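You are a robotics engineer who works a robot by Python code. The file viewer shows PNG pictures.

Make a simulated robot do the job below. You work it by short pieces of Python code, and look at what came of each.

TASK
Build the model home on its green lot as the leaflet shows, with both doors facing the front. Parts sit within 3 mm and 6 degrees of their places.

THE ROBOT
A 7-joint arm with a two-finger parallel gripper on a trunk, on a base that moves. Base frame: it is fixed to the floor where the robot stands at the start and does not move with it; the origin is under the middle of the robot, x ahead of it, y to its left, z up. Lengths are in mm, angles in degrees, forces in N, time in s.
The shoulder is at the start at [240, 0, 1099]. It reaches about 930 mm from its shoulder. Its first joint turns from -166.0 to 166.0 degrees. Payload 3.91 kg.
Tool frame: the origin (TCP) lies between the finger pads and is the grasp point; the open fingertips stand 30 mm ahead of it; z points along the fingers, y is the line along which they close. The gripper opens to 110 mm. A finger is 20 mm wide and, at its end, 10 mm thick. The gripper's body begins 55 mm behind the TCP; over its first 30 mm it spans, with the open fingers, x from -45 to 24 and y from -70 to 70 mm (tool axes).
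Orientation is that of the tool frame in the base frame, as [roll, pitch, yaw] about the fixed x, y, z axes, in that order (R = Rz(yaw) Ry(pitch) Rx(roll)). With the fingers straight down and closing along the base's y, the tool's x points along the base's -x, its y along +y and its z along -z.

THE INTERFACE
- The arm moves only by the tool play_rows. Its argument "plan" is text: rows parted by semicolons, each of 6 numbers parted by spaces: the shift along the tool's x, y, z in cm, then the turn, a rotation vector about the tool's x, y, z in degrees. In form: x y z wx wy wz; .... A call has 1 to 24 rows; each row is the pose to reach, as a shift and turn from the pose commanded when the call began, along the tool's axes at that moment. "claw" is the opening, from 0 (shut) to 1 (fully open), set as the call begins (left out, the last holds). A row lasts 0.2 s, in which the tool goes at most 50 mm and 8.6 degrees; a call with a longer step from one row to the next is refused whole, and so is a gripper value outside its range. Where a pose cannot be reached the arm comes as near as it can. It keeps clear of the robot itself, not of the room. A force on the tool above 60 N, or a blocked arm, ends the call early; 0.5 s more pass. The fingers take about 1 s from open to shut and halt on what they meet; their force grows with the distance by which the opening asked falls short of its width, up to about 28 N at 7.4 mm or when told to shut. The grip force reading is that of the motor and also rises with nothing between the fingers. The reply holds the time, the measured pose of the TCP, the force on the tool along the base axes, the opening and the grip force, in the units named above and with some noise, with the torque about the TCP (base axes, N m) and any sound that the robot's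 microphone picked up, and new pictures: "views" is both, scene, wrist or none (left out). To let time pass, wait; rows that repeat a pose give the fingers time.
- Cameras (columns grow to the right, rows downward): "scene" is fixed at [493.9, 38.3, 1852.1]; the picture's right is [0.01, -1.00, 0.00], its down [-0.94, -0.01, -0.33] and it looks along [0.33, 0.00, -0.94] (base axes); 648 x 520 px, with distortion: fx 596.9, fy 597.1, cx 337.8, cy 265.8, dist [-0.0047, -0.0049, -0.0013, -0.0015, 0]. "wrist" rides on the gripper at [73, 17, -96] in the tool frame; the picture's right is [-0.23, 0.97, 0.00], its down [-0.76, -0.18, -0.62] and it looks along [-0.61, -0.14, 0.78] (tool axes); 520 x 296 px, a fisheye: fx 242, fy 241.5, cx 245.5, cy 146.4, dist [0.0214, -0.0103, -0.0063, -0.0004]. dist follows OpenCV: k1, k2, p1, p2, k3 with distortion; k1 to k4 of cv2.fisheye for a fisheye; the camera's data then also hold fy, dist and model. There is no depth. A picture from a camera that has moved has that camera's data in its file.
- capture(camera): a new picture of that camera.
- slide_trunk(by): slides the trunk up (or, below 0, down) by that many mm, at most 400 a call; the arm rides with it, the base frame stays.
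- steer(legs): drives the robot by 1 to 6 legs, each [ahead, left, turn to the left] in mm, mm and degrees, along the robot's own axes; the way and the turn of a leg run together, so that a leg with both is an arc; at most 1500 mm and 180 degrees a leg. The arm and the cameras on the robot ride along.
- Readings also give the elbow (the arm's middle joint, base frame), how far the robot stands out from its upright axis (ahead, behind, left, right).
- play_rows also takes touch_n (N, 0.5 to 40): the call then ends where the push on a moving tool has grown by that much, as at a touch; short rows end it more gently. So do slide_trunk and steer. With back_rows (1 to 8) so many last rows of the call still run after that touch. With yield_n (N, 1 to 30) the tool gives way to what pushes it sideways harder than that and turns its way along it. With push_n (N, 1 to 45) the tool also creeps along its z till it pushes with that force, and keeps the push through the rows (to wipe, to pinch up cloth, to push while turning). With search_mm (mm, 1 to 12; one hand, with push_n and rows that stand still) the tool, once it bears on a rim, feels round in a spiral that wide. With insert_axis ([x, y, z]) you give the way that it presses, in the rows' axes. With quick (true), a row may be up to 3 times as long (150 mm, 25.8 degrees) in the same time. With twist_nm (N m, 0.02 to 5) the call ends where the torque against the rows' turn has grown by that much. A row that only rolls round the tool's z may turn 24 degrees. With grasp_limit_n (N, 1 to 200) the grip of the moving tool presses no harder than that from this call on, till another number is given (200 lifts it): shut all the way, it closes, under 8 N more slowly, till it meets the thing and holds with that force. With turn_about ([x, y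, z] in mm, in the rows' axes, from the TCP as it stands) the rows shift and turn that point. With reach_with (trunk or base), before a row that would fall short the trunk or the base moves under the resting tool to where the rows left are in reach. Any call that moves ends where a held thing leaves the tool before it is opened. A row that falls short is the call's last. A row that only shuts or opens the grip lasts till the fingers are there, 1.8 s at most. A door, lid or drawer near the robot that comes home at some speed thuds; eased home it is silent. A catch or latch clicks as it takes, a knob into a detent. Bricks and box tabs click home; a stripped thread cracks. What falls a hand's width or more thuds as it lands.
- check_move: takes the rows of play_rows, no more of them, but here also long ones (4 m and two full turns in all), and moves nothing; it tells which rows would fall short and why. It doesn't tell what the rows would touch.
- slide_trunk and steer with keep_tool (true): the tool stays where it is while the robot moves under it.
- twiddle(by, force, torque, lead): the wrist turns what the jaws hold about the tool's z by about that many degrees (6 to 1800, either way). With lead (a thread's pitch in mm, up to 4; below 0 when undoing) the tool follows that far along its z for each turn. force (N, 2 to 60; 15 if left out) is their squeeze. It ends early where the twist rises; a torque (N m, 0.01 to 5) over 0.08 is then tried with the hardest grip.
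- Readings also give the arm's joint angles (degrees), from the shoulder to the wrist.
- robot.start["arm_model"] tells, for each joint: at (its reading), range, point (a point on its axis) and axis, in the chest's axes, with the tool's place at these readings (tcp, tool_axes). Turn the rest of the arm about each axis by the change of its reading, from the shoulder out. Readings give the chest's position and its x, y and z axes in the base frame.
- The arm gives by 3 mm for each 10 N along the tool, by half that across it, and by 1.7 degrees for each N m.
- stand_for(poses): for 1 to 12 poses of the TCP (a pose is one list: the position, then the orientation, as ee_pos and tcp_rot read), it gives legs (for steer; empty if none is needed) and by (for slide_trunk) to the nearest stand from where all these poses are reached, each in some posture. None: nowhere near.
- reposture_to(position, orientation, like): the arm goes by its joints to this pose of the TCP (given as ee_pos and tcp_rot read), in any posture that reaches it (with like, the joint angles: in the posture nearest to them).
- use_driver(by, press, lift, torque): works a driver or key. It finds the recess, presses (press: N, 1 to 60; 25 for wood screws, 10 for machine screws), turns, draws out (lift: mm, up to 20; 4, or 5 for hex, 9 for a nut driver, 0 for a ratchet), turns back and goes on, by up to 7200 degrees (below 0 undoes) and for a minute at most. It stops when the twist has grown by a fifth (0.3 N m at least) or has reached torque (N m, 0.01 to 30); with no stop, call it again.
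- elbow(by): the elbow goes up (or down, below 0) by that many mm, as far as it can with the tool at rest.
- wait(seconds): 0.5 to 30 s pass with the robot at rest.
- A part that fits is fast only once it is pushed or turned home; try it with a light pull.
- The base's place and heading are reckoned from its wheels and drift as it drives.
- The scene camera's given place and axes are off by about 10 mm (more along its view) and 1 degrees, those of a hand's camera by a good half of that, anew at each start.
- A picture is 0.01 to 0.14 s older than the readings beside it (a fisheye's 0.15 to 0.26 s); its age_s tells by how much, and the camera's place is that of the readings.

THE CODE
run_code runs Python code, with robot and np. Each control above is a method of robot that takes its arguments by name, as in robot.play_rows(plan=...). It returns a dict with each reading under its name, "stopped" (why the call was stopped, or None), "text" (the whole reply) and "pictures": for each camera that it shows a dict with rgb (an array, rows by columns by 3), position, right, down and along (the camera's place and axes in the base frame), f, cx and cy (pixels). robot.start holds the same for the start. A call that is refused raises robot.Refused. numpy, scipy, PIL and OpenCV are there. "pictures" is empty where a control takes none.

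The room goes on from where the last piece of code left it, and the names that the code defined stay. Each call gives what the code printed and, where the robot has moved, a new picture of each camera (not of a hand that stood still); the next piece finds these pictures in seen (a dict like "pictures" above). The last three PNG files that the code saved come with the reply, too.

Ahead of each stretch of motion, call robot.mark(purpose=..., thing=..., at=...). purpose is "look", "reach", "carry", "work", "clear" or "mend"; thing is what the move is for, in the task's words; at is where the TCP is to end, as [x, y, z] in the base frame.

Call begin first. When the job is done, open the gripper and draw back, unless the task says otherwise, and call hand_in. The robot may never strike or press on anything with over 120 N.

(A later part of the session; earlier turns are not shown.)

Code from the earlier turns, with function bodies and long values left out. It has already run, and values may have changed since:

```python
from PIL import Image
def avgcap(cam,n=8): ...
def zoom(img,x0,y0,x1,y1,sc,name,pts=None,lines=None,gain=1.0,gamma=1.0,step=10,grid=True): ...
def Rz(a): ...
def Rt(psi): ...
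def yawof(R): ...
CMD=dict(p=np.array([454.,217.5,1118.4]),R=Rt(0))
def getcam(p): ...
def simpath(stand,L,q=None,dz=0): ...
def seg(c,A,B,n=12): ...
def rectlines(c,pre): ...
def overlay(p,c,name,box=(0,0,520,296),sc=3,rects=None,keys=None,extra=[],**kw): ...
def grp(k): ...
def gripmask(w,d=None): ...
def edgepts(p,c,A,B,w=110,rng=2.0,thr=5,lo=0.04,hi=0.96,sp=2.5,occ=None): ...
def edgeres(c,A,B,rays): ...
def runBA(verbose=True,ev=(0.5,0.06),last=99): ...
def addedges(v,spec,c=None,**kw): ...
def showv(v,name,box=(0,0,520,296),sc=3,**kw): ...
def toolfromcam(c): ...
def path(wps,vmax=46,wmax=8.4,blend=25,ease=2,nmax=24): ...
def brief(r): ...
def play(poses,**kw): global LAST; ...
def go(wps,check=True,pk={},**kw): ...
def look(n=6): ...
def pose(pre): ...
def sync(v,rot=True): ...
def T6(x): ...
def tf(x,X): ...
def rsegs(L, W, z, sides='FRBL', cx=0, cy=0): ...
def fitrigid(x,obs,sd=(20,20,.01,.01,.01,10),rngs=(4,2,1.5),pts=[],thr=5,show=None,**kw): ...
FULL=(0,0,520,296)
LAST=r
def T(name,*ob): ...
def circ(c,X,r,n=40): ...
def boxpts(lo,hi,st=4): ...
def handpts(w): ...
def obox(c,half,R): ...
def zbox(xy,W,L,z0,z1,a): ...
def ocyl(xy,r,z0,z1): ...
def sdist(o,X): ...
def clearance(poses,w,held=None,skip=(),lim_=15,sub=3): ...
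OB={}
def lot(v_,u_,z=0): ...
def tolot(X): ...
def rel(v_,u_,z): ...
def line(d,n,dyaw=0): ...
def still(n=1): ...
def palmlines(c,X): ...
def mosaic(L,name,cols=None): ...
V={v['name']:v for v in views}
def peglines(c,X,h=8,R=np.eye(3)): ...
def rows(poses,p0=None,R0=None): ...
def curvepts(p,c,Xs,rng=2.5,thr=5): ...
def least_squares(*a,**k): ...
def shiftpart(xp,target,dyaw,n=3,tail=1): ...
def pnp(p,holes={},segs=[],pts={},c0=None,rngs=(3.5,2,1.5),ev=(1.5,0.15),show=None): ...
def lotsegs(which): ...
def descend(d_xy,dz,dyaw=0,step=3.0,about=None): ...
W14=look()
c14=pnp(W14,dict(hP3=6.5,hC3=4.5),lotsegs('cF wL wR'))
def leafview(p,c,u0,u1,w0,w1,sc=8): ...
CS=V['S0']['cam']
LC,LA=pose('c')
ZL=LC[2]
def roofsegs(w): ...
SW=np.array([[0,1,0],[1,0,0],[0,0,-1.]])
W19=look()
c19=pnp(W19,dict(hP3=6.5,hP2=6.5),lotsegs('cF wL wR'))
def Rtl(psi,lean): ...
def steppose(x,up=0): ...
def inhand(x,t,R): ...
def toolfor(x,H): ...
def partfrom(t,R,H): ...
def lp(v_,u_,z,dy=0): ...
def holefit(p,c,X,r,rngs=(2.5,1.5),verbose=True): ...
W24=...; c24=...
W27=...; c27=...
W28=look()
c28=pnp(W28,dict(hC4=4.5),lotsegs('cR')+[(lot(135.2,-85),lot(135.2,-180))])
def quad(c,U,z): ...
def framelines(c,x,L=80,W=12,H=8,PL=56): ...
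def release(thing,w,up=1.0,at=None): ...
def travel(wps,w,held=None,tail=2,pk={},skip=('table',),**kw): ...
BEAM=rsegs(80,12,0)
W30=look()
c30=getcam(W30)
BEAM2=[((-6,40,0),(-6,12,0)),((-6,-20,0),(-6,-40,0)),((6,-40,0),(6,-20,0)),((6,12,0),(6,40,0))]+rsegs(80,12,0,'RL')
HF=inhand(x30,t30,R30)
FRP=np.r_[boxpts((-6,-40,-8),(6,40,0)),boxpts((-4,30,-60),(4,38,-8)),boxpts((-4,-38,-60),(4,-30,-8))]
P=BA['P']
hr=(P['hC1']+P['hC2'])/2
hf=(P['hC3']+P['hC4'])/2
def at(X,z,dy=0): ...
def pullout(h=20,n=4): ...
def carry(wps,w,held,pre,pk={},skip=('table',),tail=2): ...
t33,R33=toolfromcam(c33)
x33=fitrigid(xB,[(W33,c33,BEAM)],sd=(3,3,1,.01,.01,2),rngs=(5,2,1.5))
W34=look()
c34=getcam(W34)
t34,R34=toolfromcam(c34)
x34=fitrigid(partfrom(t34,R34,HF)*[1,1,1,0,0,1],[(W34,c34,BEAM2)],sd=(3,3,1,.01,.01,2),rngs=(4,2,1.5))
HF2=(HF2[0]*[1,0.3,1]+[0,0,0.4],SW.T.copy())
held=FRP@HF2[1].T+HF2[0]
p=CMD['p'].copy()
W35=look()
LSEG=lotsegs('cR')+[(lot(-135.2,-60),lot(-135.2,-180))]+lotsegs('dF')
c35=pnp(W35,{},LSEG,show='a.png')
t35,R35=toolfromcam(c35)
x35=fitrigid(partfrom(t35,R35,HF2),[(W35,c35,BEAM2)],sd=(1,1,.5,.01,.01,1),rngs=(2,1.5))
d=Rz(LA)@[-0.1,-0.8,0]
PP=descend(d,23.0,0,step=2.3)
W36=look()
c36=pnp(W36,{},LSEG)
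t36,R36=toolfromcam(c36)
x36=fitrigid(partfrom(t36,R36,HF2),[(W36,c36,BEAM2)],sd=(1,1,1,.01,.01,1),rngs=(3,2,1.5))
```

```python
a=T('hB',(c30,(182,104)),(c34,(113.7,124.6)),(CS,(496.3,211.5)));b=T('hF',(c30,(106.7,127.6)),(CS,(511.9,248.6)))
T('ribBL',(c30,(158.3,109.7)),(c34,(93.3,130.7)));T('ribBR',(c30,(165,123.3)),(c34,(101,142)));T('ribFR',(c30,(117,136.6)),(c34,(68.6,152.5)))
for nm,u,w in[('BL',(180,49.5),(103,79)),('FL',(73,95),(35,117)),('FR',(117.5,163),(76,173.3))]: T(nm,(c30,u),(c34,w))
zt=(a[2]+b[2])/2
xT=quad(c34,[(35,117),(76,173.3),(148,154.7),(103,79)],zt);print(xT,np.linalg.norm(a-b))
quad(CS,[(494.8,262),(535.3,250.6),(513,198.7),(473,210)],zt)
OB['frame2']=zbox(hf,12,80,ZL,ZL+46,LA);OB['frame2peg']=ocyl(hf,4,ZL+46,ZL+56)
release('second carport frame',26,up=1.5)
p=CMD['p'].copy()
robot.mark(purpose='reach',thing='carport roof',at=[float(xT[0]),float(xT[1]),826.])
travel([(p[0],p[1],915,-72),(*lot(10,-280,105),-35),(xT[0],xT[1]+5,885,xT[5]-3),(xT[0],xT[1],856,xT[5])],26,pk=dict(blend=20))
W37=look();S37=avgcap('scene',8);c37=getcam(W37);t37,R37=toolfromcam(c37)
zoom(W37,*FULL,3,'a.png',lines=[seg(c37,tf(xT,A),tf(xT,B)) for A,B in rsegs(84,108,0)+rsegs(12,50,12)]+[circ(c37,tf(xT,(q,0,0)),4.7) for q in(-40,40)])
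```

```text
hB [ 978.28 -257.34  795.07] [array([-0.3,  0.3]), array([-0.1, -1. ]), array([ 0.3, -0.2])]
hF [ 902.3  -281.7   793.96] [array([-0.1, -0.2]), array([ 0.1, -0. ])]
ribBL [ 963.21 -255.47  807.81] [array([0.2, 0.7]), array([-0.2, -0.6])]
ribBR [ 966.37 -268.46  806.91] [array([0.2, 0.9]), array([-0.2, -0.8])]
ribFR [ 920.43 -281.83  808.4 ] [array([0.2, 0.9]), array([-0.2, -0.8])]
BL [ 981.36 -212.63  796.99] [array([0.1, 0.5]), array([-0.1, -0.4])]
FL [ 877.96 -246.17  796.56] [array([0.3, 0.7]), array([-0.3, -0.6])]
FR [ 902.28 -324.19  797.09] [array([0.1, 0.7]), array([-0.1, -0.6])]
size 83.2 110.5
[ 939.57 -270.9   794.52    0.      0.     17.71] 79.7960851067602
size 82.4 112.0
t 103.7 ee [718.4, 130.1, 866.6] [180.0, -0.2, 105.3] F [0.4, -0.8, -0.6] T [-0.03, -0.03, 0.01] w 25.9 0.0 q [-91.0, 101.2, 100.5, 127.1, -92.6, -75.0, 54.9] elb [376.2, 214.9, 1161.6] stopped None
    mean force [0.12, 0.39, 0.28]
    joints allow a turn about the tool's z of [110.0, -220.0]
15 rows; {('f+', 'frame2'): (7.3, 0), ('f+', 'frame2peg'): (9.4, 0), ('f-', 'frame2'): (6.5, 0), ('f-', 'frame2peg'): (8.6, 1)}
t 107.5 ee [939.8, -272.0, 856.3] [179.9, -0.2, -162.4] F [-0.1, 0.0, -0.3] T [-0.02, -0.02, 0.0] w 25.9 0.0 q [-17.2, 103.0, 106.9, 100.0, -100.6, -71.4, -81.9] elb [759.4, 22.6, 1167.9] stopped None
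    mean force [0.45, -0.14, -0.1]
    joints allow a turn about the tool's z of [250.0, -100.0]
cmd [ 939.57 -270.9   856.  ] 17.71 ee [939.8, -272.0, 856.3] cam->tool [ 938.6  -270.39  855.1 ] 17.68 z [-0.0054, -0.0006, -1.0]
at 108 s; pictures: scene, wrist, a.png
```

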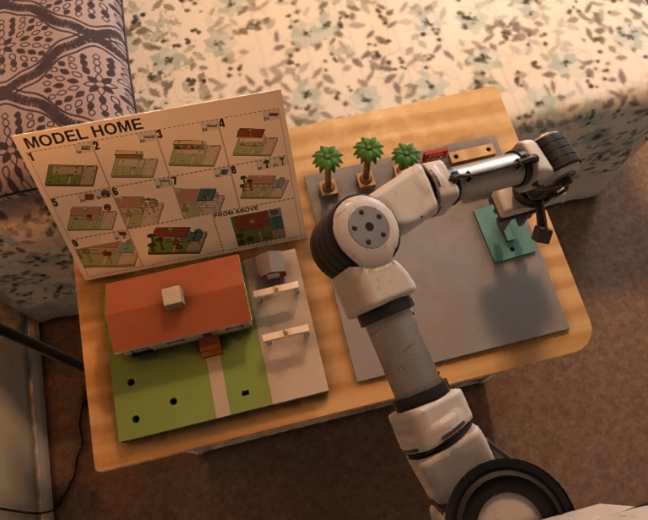

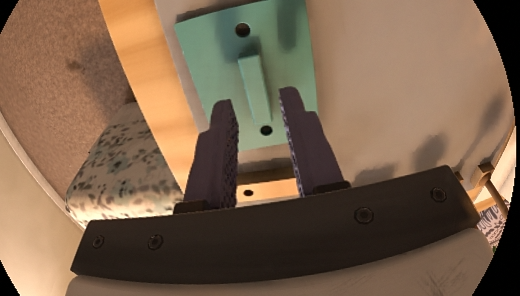

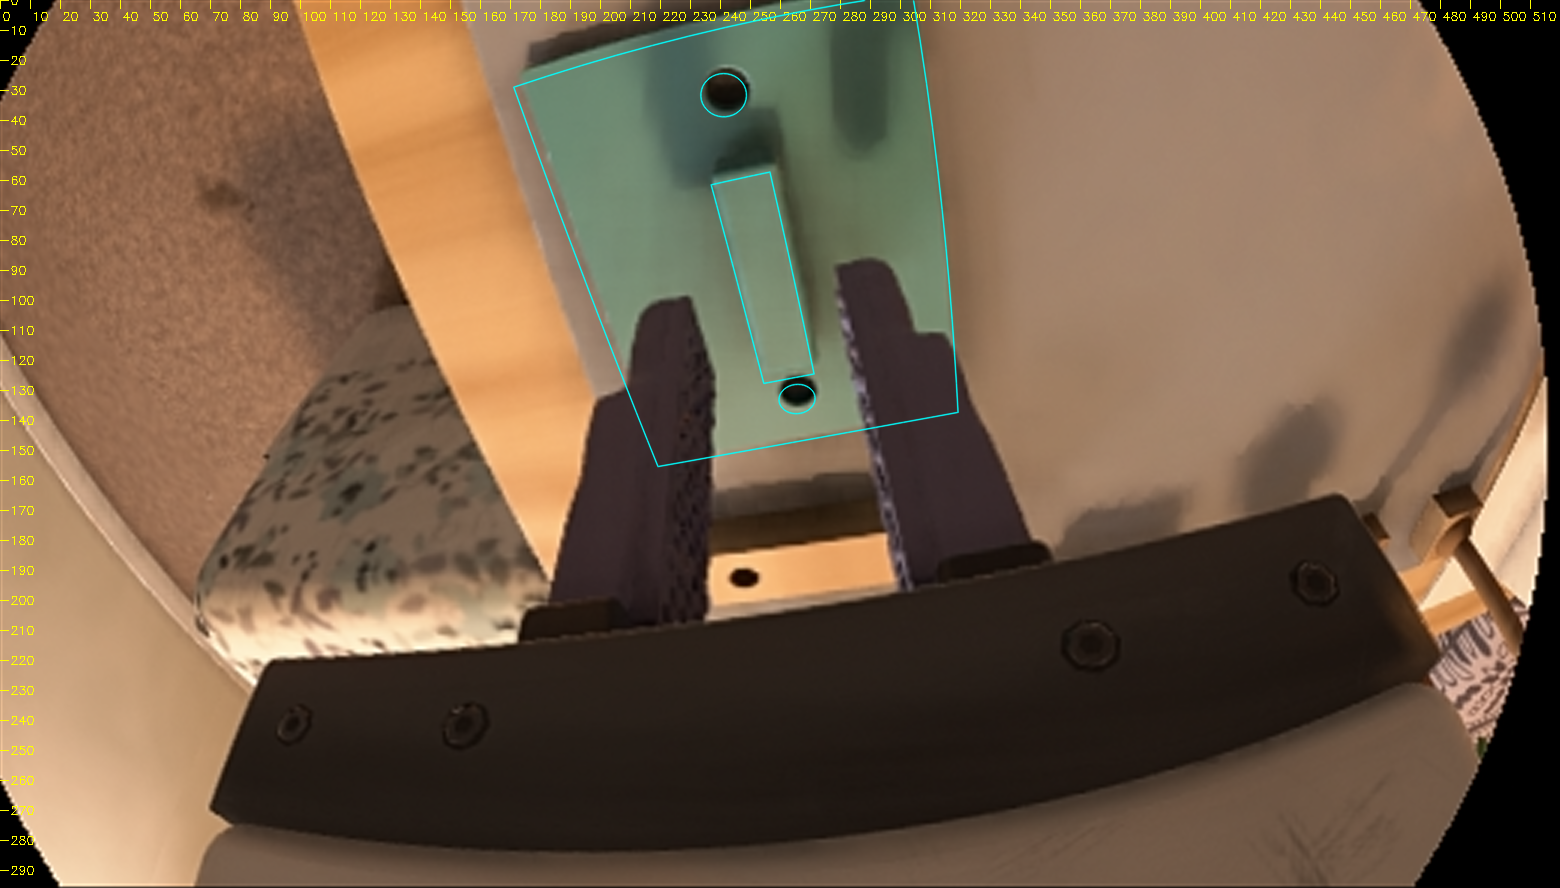

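```python
u1=holefit(W37,c37,c37.onz((242.3,29.8),793)[0],4.7);u2=holefit(W37,c37,c37.onz((265.7,130),793)[0],4.7)
x37=fitrigid(xT,[],sd=(5,5,5,.01,.01,3),rngs=(1,),pts=[(c37,(-40,0,0),u1),(c37,(40,0,0),u2)])
for A,B in rsegs(82,110,0):
    u=edgepts(W37,c37,tf(x37,A),tf(x37,B),rng=3)
    if len(u): print(np.median((c37.onz(u,x37[2])-x37[:3])@Rz(x37[5]),0),len(u))
zoom(W37,160,0,330,165,7,'a.png',lines=[seg(c37,tf(x37,A),tf(x37,B)) for A,B in rsegs(82,110,0)+rsegs(12,50,13)+rsegs(12,50,0,'F')]+[circ(c37,tf(x37,(q,0,0)),4.7) for q in(-40,40)])
f1=fitrigid(at(hr,45.5),[(S37,CS,BEAM),(W36,c36,BEAM)],sd=(3,3,.5,.01,.01,2));f2=fitrigid(at(hf,45.5),[(S37,CS,BEAM)],sd=(3,3,.01,.01,.01,2));print(tolot(f1[:3]),tolot(f2[:3]))
```

```text
hole [  37.39 -578.09   -9.31] r 4.68 36 0.11
hole [ 116.58 -574.96   -9.31] r 4.75 36 0.13
fit [ 939.   -270.35  791.58    0.      0.     17.52] sd [0.2  0.1  0.45 0.01 0.01 0.14] []
[-55.9  -12.56   0.  ] 35
[-18.06 -41.94   0.  ] 35
[55.83 -4.    0.  ] 17
[-11.93  41.71   0.  ] 41
fit [795.91 152.41 847.9   -0.     0.    15.07] sd [0.15 0.09 0.21 0.01 0.01 0.11] [(0, 17, 0.17), (0, 3, -0.28), (0, 18, -0.29), (0, 3, 0.12), (1, 49, -0.26), (1, 6, 0.08), (1, 44, -0.6), (1, 7, -0.03)]
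fit [718.28 131.41 847.81   0.     0.    15.31] sd [0.15 0.28 0.01 0.01 0.01 0.32] [(0, 16, -0.11), (0, 3, -0.01), (0, 18, -0.11), (0, 3, 0.02)]
[  50.85 -131.07   45.59] [ -29.57 -130.89   45.5 ]
at 108 s; pictures: a.png
```

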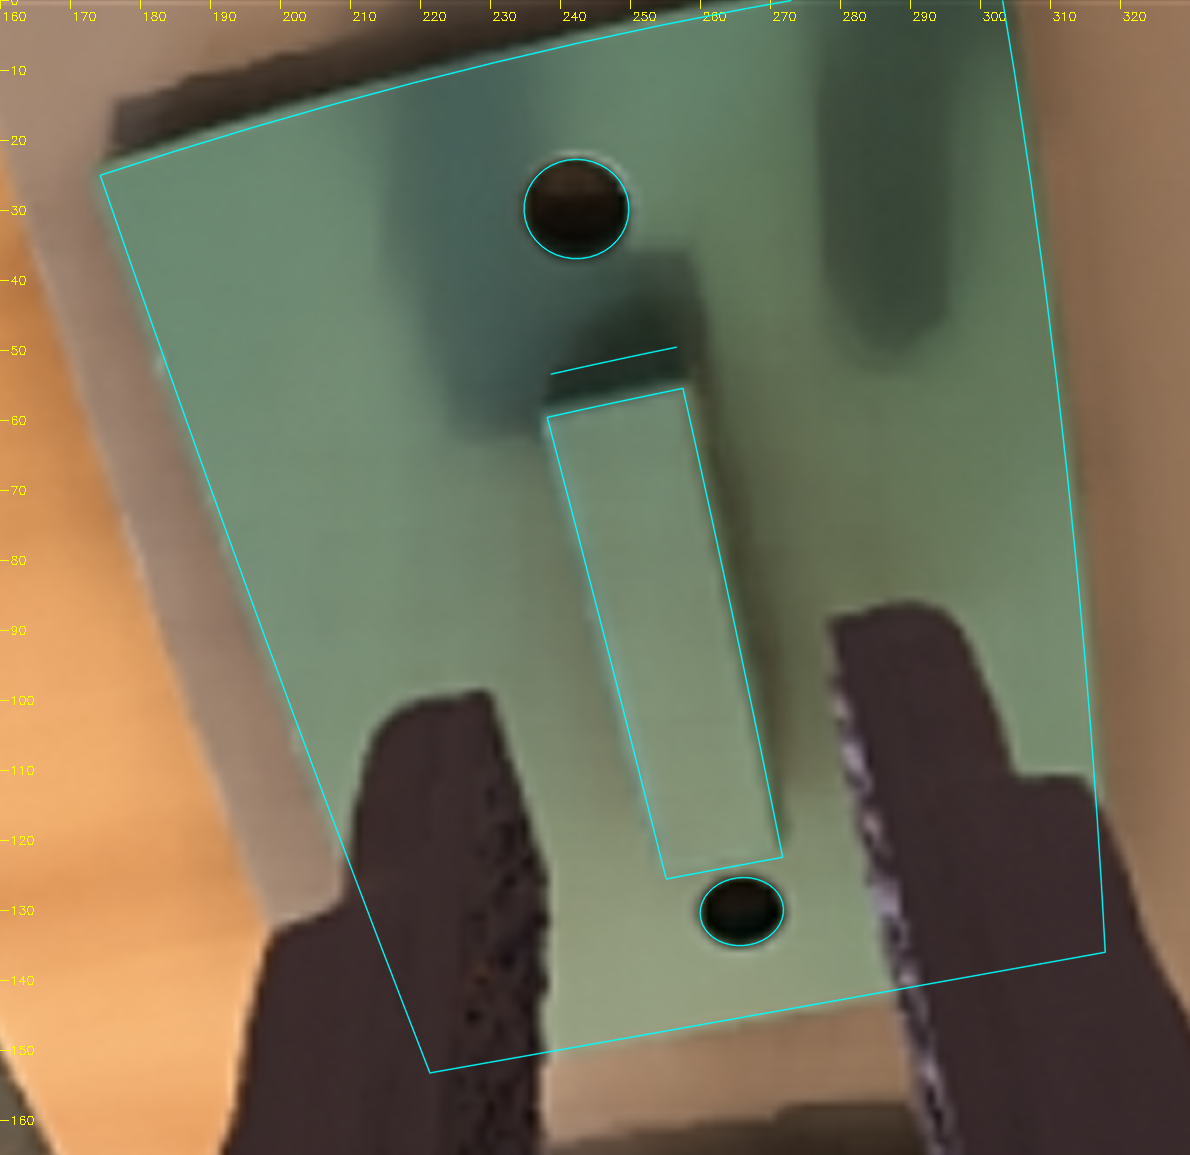

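```python
CMD.update(p=t37,R=Rt(yawof(R37)))
PP=path([(x37[0],x37[1],x37[2]+34,x37[5])],vmax=12,ease=1)
r=play(PP+PP[-1:])
r=play(still(2),claw=0)
W38=look(4);c38=getcam(W38);t38,R38=toolfromcam(c38)
PLATE=rsegs(83.7,111.7,0,'FRL')
x38=fitrigid(x37,[(W38,c38,PLATE)],sd=(3,3,2,.01,.01,2),rngs=(4,2,1.5));HT=inhand(x38,t38,R38);print(HT)
assert 9<LAST['gripper_width']<13 and np.abs(HT[0][:2]).max()<3
held=boxpts((-56,-42,-6),(56,42,0),6)@HT[1].T+HT[0]
hc=(f1[:3]+f2[:3])/2
robot.mark(purpose='carry',thing='carport roof',at=toolfor(at(hc,51.5),HT)[0].round(1).tolist())
p=CMD['p'].copy()
travel([(p+[0,0,55],CMD['R']),toolfor(lp(15,-290,98),HT),toolfor(lp(10.6,-136,95),HT),toolfor(at(hc,68),HT)],11,held,pk=dict(blend=25))
W39=look();S39=avgcap('scene',6)
overlay(W39,getcam(W39),'a.png',rects='c',gain=1.2)
```

```text
t 108.6 ee [940.8, -269.1, 826.9] [179.9, -0.1, -162.5] F [-0.2, -0.1, 1.0] T [0.0, -0.03, 0.01] w 25.9 0.1 q [-16.2, 100.8, 109.8, 99.2, -98.3, -69.0, -82.1] elb [763.1, 20.6, 1156.6] stopped None
    joints allow a turn about the tool's z of [250.0, -90.0]
t 110.0 ee [940.7, -268.8, 826.9] [-180.0, -0.1, -162.5] F [-0.6, 0.3, -0.2] T [-0.03, 0.03, 0.01] w 13.0 22.4 q [-16.3, 100.7, 109.6, 99.2, -98.2, -69.1, -82.2] elb [763.1, 20.6, 1156.6] stopped None
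    mean force [-0.05, -0.02, 0.09]
    joints allow a turn about the tool's z of [250.0, -90.0]
cmd [ 939.   -270.35  825.58] 17.52 ee [940.7, -268.8, 826.9] cam->tool [ 941.22 -269.4   825.04] 17.63 z [-0.0021, -0.0011, -1.0]
fit [ 940.89 -270.02  791.79   -0.      0.     17.58] sd [0.04 0.03 0.08 0.01 0.01 0.06] [(0, 44, -0.01), (0, 45, -0.0), (0, 60, 0.02)]
(array([ 0.43, -0.48, 33.25]), array([[-1., -0.,  0.],
       [-0.,  1., -0.],
       [-0., -0., -1.]]))
Traceback (most recent call last):
  File "code77", line 9, in <module>
    assert 9<LAST['gripper_width']<13 and np.abs(HT[0][:2]).max()<3
           ^^^^^^^^^^^^^^^^^^^^^^^^^^^^^^^^^^^^^^^^^^^^^^^^^^^^^^^^
AssertionError
at 110 s; pictures: scene, wrist
```

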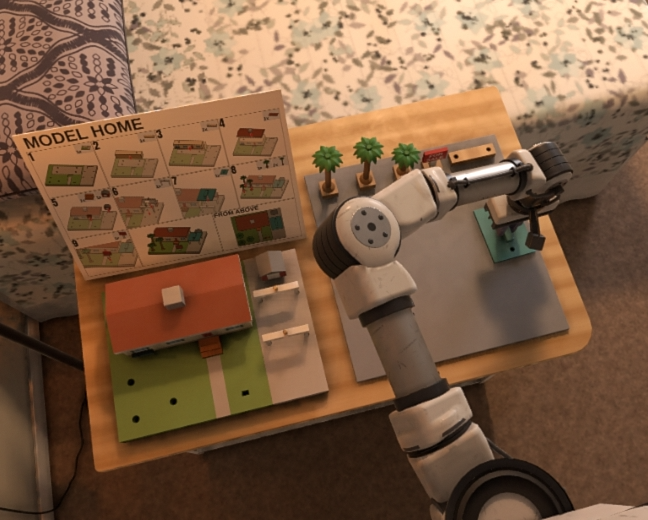

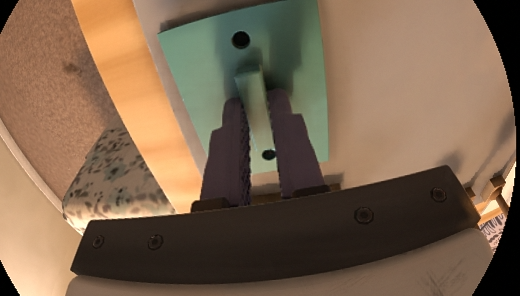

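```python
held=boxpts((-56,-42,-6),(56,42,0),6)@HT[1].T+HT[0]
hc=(f1[:3]+f2[:3])/2
robot.mark(purpose='carry',thing='carport roof',at=toolfor(at(hc,51.5),HT)[0].round(1).tolist())
CMD['p']=(CMD['p']+t38+LAST['ee_pos'])/3;p=CMD['p'].copy()
travel([(p+[0,0,55],CMD['R']),toolfor(lp(15,-290,98),HT),toolfor(lp(10.6,-136,95),HT),toolfor(at(hc,68),HT)],13,held,pk=dict(blend=25))
W39=look();S39=avgcap('scene',6)
overlay(W39,getcam(W39),'a.png',rects='c',gain=1.2)
```

```text
14 rows; {('held', 'roof-1'): (9.5, 13), ('held', 'roof+1'): (9.5, 13), ('held', 'roof0'): (9.7, 13), ('held', 'frame1peg'): (6.0, 13), ('held', 'frame2peg'): (6.0, 13), ('held', 'rear'): (19.3, 13), ('held', 'front'): (19.3, 13), ('held', 'frame1'): (16.0, 13), ('held', 'frame2'): (16.0, 13)}
t 113.3 ee [755.9, 141.6, 904.1] [179.8, 0.0, -164.8] F [0.3, 0.3, -0.3] T [0.01, -0.02, 0.01] w 13.0 22.7 q [-85.9, 104.8, 97.0, 120.5, -99.4, -76.8, -32.8] elb [410.6, 213.9, 1187.7] stopped None
    mean force [0.51, 0.23, -0.84]
    joints allow a turn about the tool's z of [200.0, -120.0]
cmd [757.45 142.52 903.56] 15.31 ee [755.9, 141.6, 904.1] cam->tool [756.53 141.04 903.92] 15.21 z [-0.0038, 0.002, -1.0]
at 113 s; pictures: scene, wrist, a.png
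```

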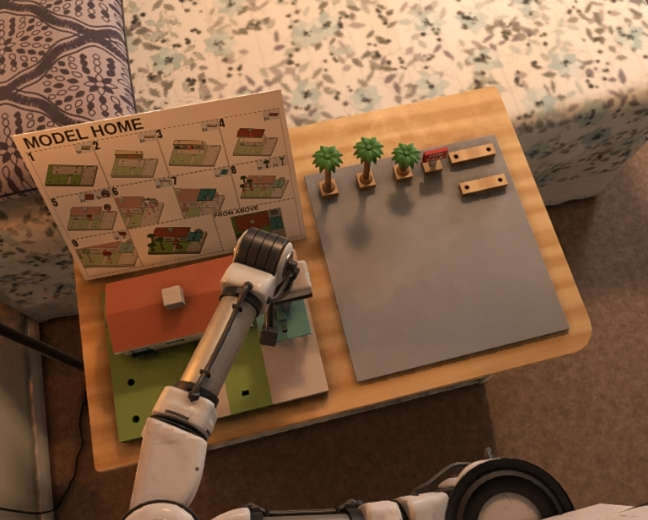

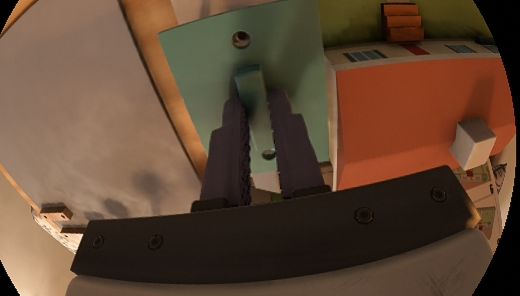

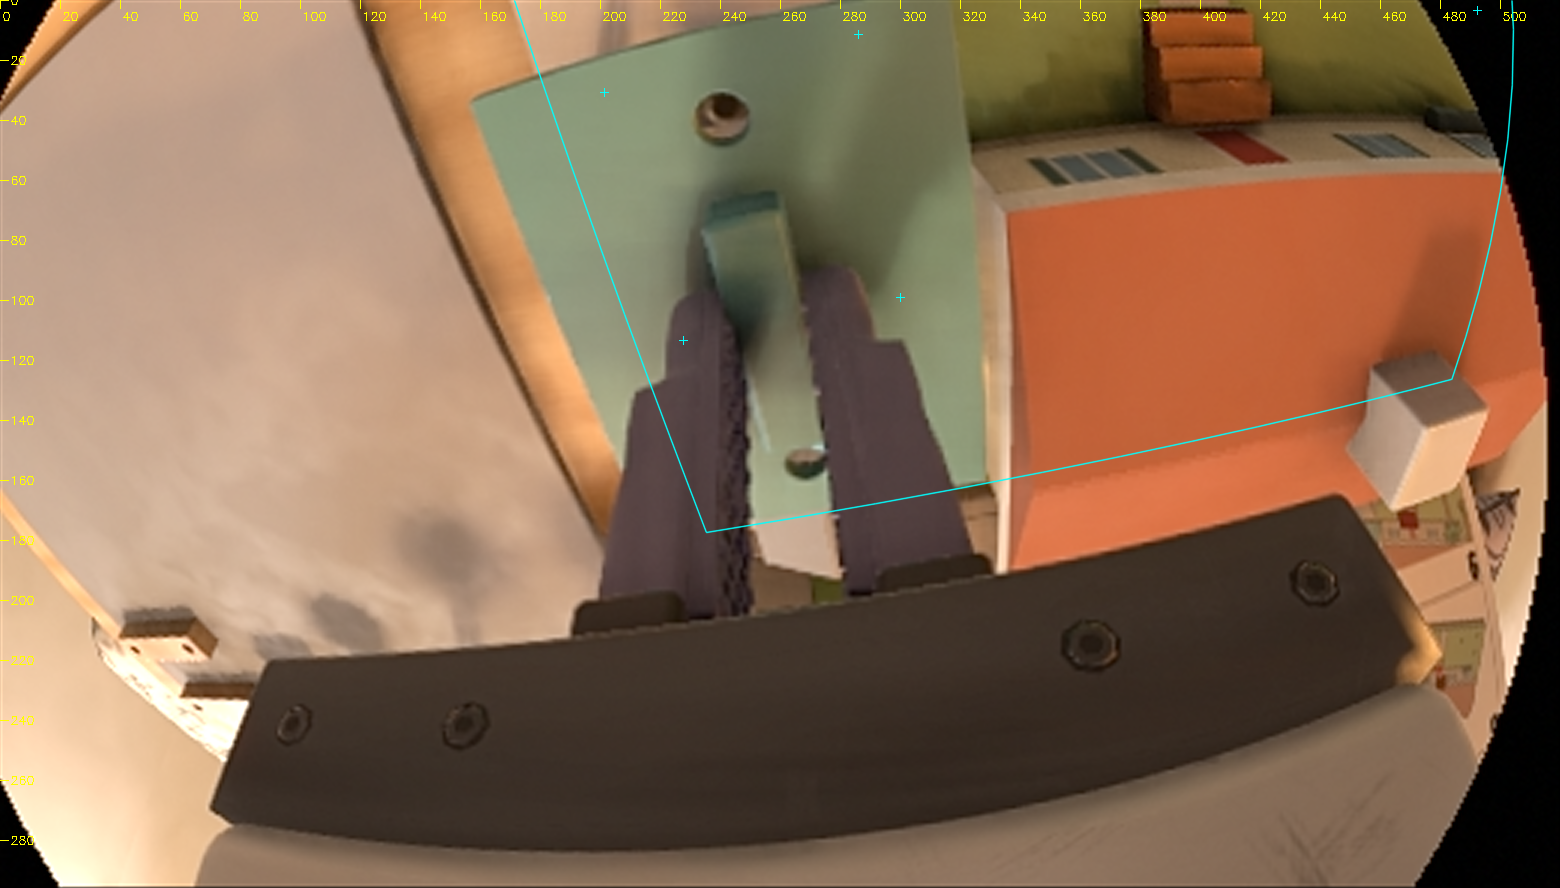

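```python
xRoof=fitrigid(lp(62.4,36.5,50),[(S37,CS,roofsegs('eF eB gRF gLF gLB')),(W36,c36,roofsegs('gRF gRB')),(W28,c28,roofsegs('gRF gRB eF eB')),(W24,c24,roofsegs('gRF eF gLF'))],sd=(2,2,.3,.01,.01,1),rngs=(2,1.5));print(tolot(xRoof[:3]),xRoof[5]-LA)
RS=lambda w:[(tf(xRoof,A),tf(xRoof,B)) for A,B in roofsegs(w)]
c39=pnp(W39,{},RS('eF gRF gRB')+[(lot(-70,-180.25),lot(-36,-180.25))]+[(tf(xRoof,A),tf(xRoof,B)) for A,B in rsegs(29.6,29.6,50)],show='a.png');sync(dict(cam=c39));t39,R39=toolfromcam(c39)
x39=fitrigid(partfrom(t39,R39,HT),[(W39,c39,PLATE)],sd=(1,1,1,.01,.01,1),rngs=(2,1.5))
print('plate',tolot(x39[:3]),x39[3:5],x39[5]-LA,'holes',tolot(tf(x39,[(-40,0,0),(40,0,0)])))
zoom(W39,220,20,260,60,20,'b.png',gain=1.5,lines=[circ(c39,tf(x39,(-40,0,0)),4.7),circ(c39,f2[:3]+[0,0,10],2.5),circ(c39,f2[:3]+[0,0,8],4)])
```

```text
fit [762.97 316.46 852.57   0.01  -0.    15.32] sd [0.03 0.02 0.06 0.01 0.01 0.02] [(0, 38, 0.38), (0, 54, 0.23), (0, 11, 1.1), (0, 15, 0.17), (0, 12, 0.14), (1, 60, -0.03), (1, 3, 0.38), (2, 28, 0.08), (2, 60, 0.09), (2, 9, -0.05), (3, 28, -0.33), (3, 54, 0.1), (3, 10, 0.07)]
[62.24 35.86 50.25] 0.060053704364332106
pnp e [-0.57  0.75  0.05  0.03 -0.05 -0.02] [] [(37, 0.07), (34, 0.06), (6, -0.08), (10, -0.01), (8, -0.31), (11, 1.04), (9, -0.18), (12, 0.12)]
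vision tool [756.05 141.82 904.03] 15.2 [-0.003, 0.0026, -1.0] cmd [757.45 142.52 903.56] 15.31
fit [754.92 141.44 870.92   0.21  -0.    15.29] sd [0.04 0.03 0.09 0.01 0.01 0.06] [(0, 39, 0.03), (0, 44, 0.02), (0, 58, 0.04)]
plate [   8.42 -130.87   68.61] [ 0.21 -0.  ] 0.032983788373135425 holes [[ -31.58 -130.89   68.61]
 [  48.42 -130.84   68.61]]
at 113 s; pictures: a.png, b.png
```

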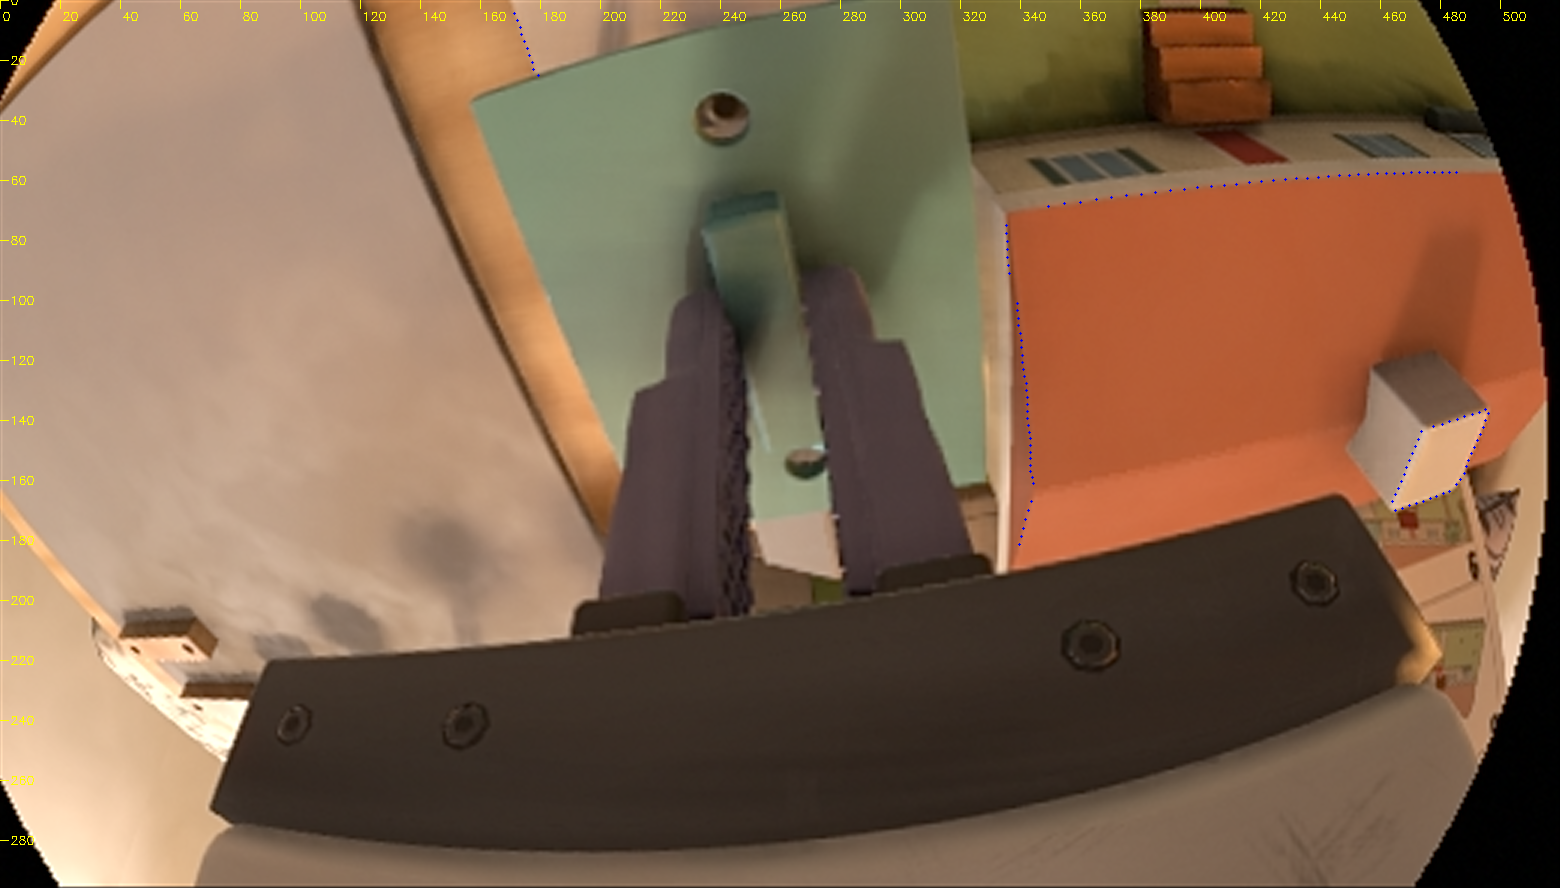

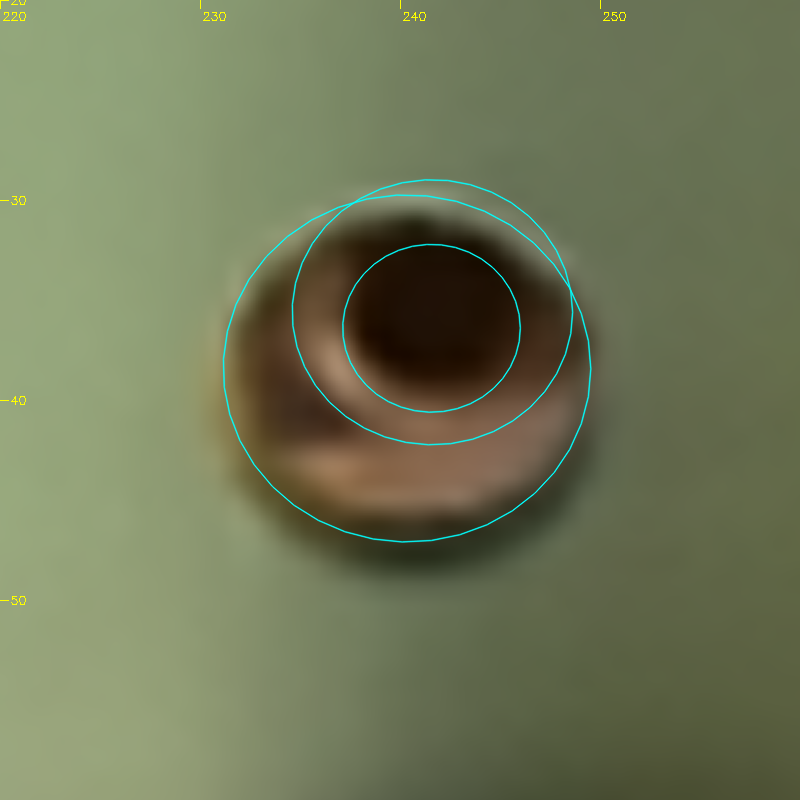

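```python
d=Rz(LA)@[0.9,-0.2,0]
PP=descend(d,18.8,0,step=2.1)
r=play(PP+PP[-1:],touch_n=7)
W40=look();S40=avgcap('scene',6)
RSEG=RS('eF gRF')+[(lot(-70,-180.25),lot(-45,-180.25))]+[(tf(xRoof,A),tf(xRoof,B)) for A,B in rsegs(29.6,29.6,50,'FL')]
c40=pnp(W40,{},RSEG);t40,R40=toolfromcam(c40)
x40=fitrigid(partfrom(t40,R40,HT),[(W40,c40,PLATE)],sd=(1,1,1,.01,.01,1),rngs=(3,2,1.5))
print('plate',tolot(x40[:3]),x40[3:5],x40[5]-LA,inhand(x40,t40,R40)[0])
zoom(W40,140,0,350,190,5,'b.png',gain=1.5)
```

```text
t 116.2 ee [756.7, 140.8, 888.5] [179.8, 0.0, -164.8] F [0.5, 0.1, 0.9] T [-0.03, 0.0, 0.02] w 13.0 22.2 q [-85.4, 103.3, 98.8, 120.4, -97.3, -76.0, -33.3] elb [416.1, 215.2, 1174.8] stopped stopped in row 11: the force on the tool changed by as much as was asked; the commanded pose now lies on the row's line, as far along as the tool got
    joints allow a turn about the tool's z of [200.0, -140.0]
    stopped in row 11 the force on the tool changed by as much as was asked; the commanded pose now lies on the row's line, as far along as the tool got
cmd [756.7 140.8 888.5] 15.2 ee [756.7, 140.8, 888.5] cam->tool [757.24 141.62 888.  ] 15.35 z [-0.0027, 0.002, -1.0]
pnp e [ 0.19  0.17 -0.66  0.04 -0.01 -0.02] [] [(33, 0.05), (35, -0.05), (8, 0.02), (6, -0.11), (7, -0.06)]
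fit [757.05 141.58 854.18   0.22  -0.03  15.36] sd [0.05 0.03 0.09 0.01 0.01 0.06] [(0, 43, 0.8), (0, 44, -0.01), (0, 59, -0.02)]
plate [  10.5  -131.29   51.86] [ 0.22 -0.03] 0.09714002986080494 [ 0.39 -0.25 33.18]
at 116 s; pictures: scene, wrist, b.png
```

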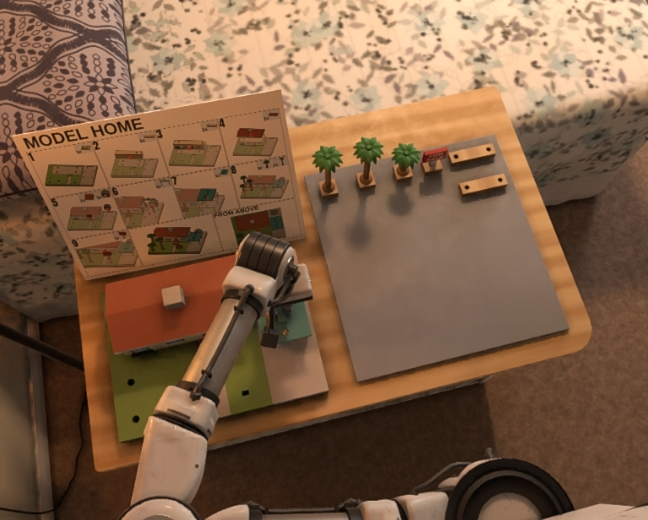

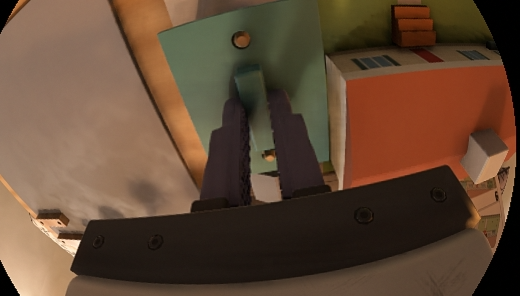

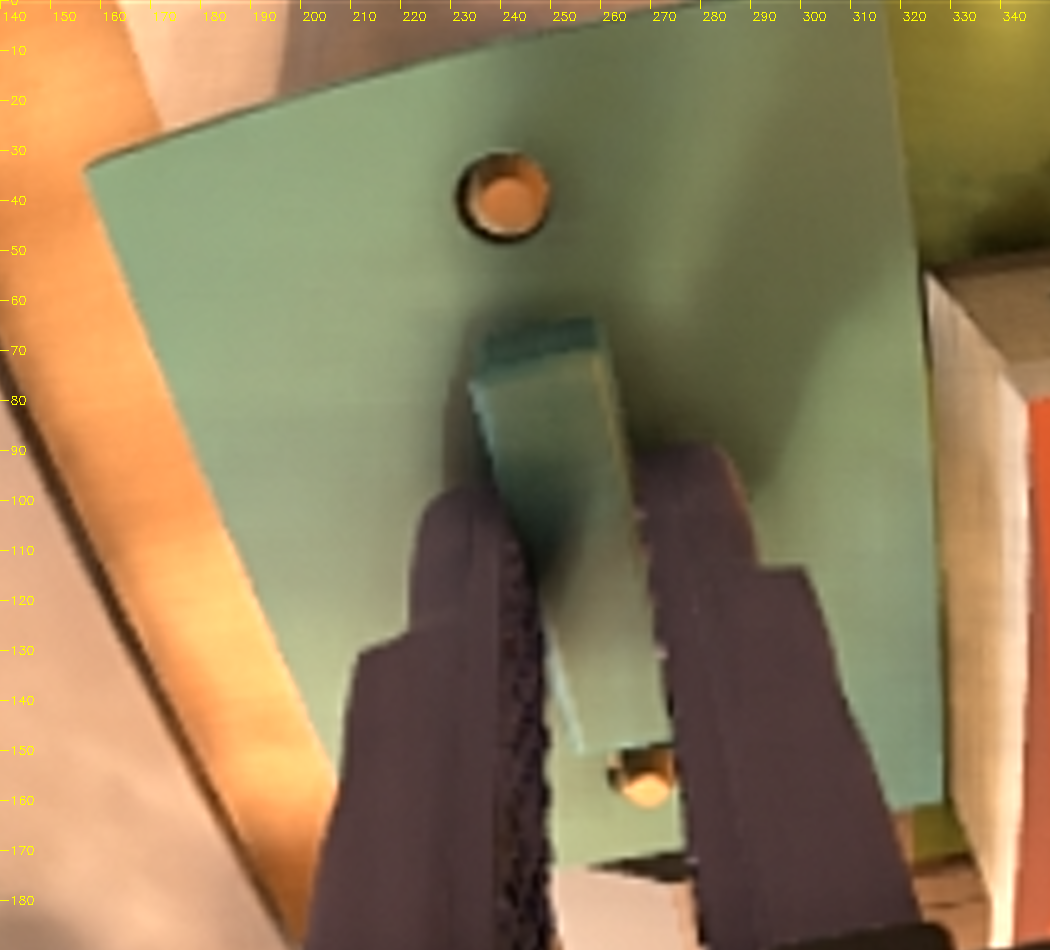

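```python
a=leafview(W14,c14,100,220,0,110,7);b=leafview(W19,c19,100,220,0,110,7)
Image.fromarray(np.hstack([a,b])).save('a.png')
Image.fromarray(leafview(W27,c27,270,420,0,170,7)).save('b.png')
top=T('budtop',(V['W2']['cam'],(138.2,53)),(V['W3']['cam'],(81.2,112.8)),(CS,(405.8,152)),(V['W12']['cam'],(471.5,156)))
PALM={1:CS.onz((327,155.3),top[2]+50)[0],2:CS.onz((368.3,146.3),top[2]+50)[0],3:top};print(PALM)
print(CS.onz([(327.8,186.8),(365.5,178.5),(402.3,170.3)],802.3),pose('k_2'))
def palmlines(c,X,zb=802.3): return [circ(c,X+[0,0,dz],r) for dz,r in[(0,4),(-9,28.5),(-17.5,28.5),(zb-X[2],12.5)]]
zoom(S40,300,125,460,205,10,'c.png',lines=sum([palmlines(CS,X) for X in PALM.values()],[]))
```

```text
budtop [1058.87  -75.87  871.95] [array([0.3, 0.1]), array([-0.4,  0.7]), array([ 0.2, -0.2]), array([-0.4, -0.4])]
{1: array([1018.69,   68.28,  921.95]), 2: array([1038.53,   -3.88,  921.95]), 3: array([1058.87,  -75.87,  871.95])}
[[1018.99   69.    802.3 ]
 [1038.86   -3.93  802.3 ]
 [1058.68  -75.91  802.3 ]] (array([1039.24,   -3.65,  802.32]), np.float64(15.333907398323092))
at 116 s; pictures: a.png, b.png, c.png
```

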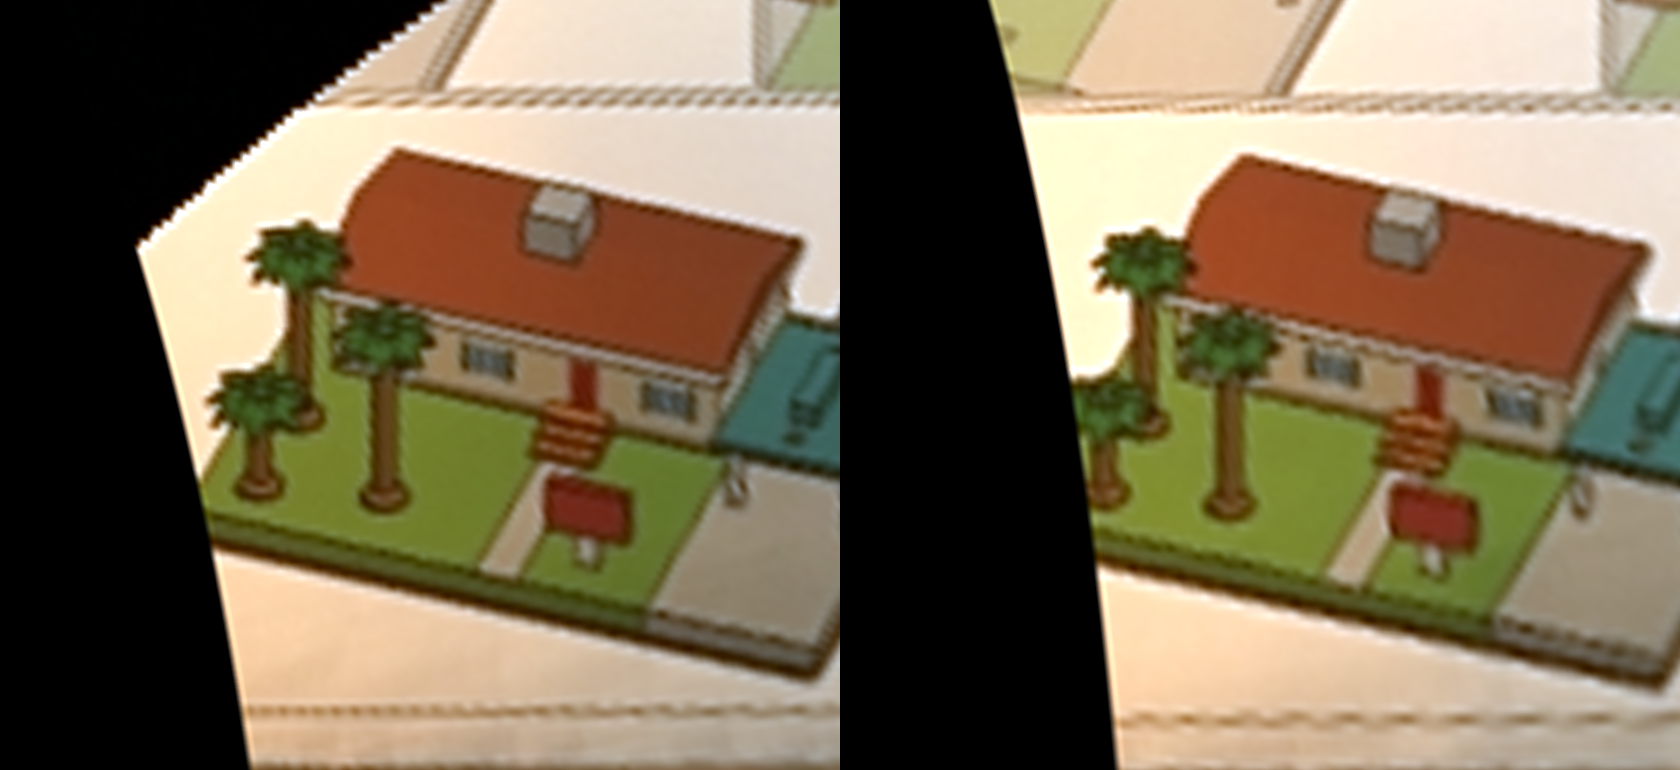

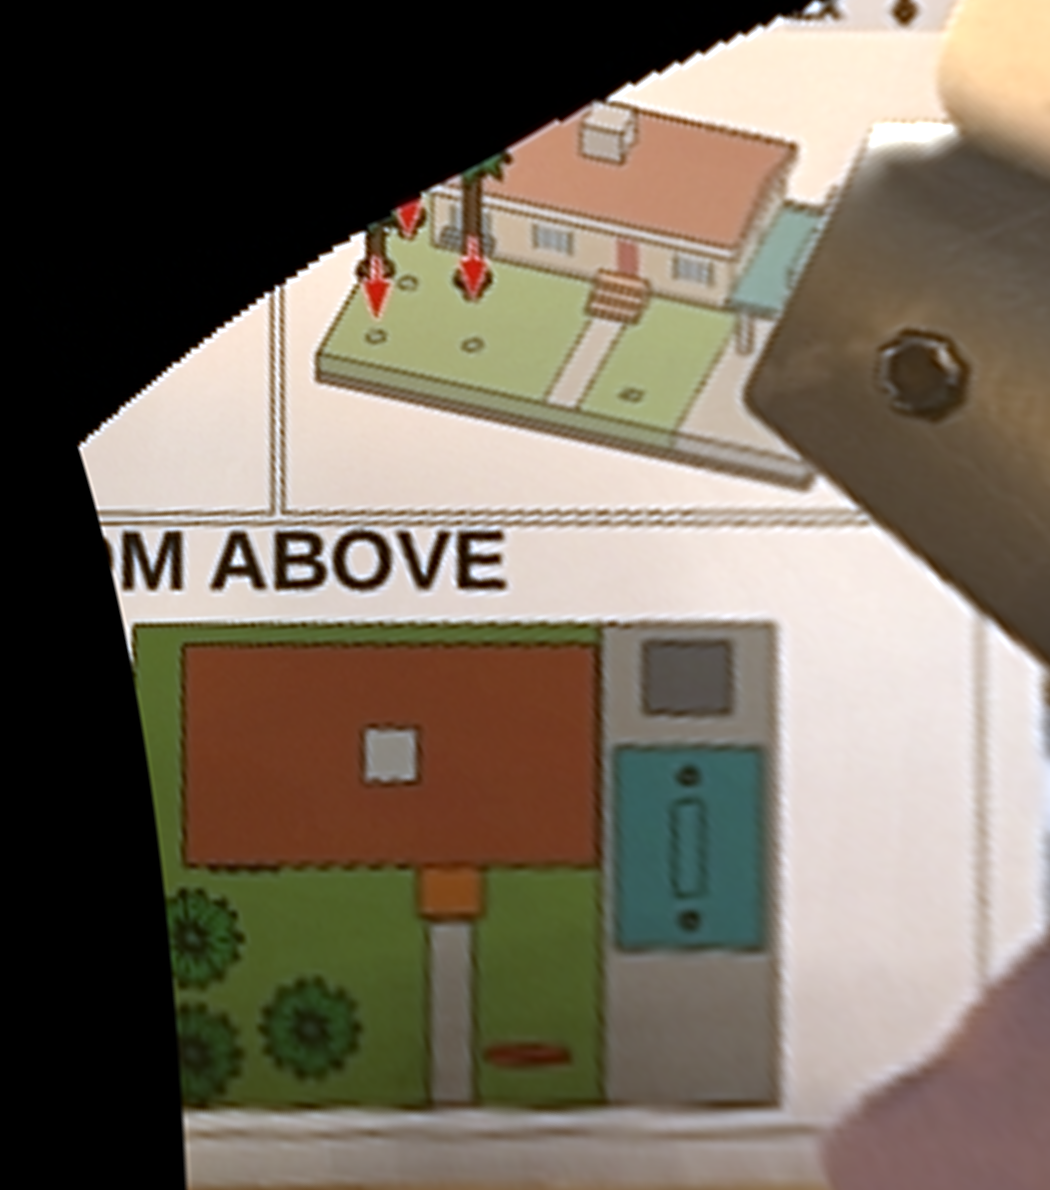

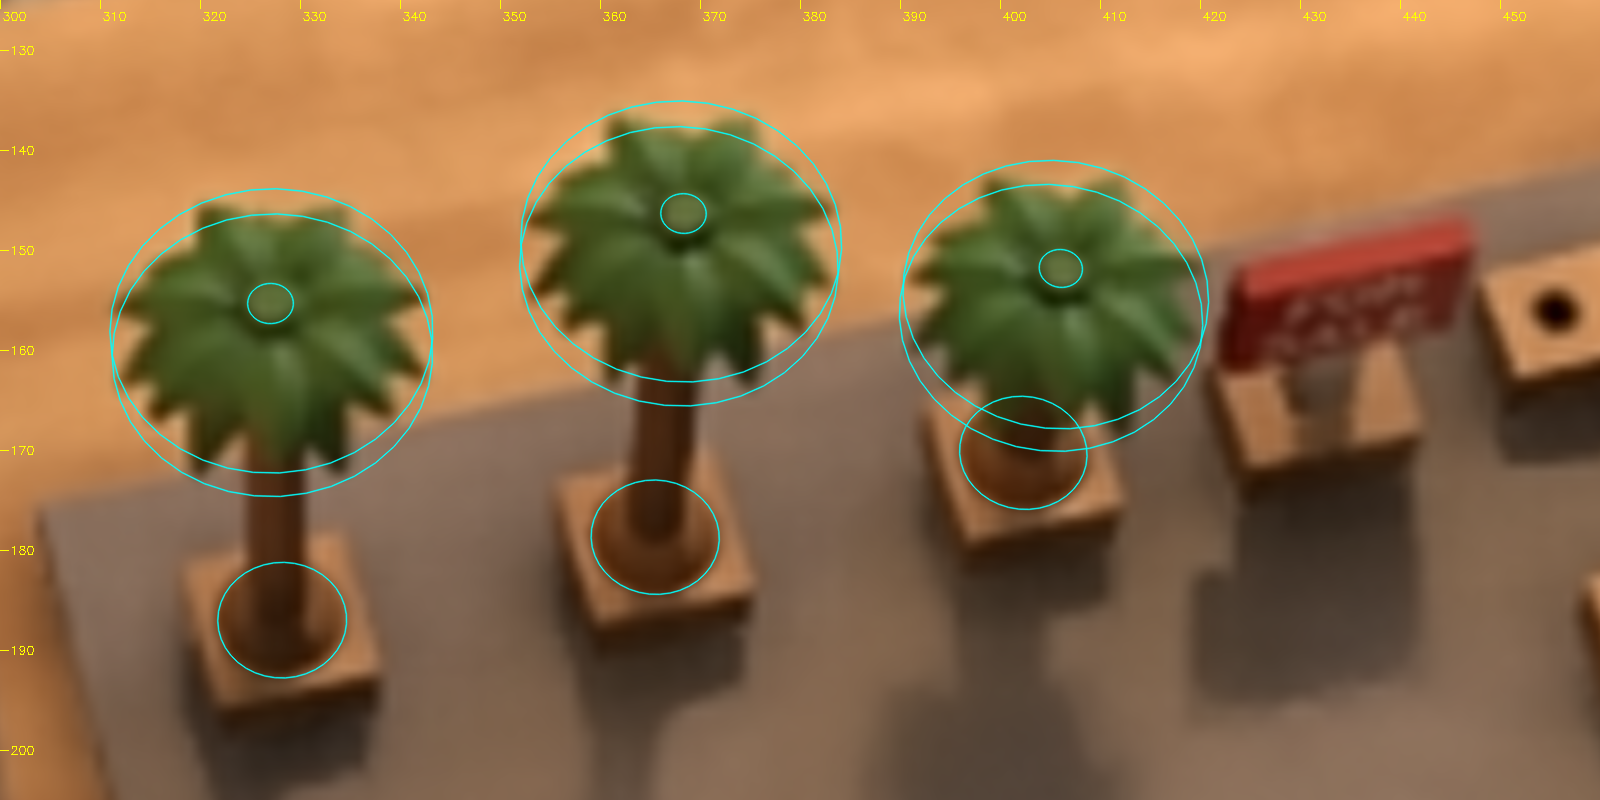

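```python
import inspect
print(OB.keys())
print(CMD)
S=avgcap('scene',4)
zoom(S,250,100,520,380,4,'s1.png')
```

```text
dict_keys(['lot', 'table', 'leaflet', 'crown1', 'trunk1', 'hold1', 'crown2', 'trunk2', 'hold2', 'crown3', 'trunk3', 'hold3', 'sign', 'rear', 'front', 'roof0', 'roof-1', 'roof+1', 'cube', 'steps', 'shed', 'frameFhold', 'frameBhold', 'frame1', 'frame1peg', 'frame2', 'frame2peg'])
{'p': array([756.7, 140.8, 888.5]), 'R': array([[-0.97, -0.26, -0.  ],
       [-0.26,  0.97,  0.  ],
       [ 0.  ,  0.  , -1.  ]])}
at 116 s; pictures: s1.png
```

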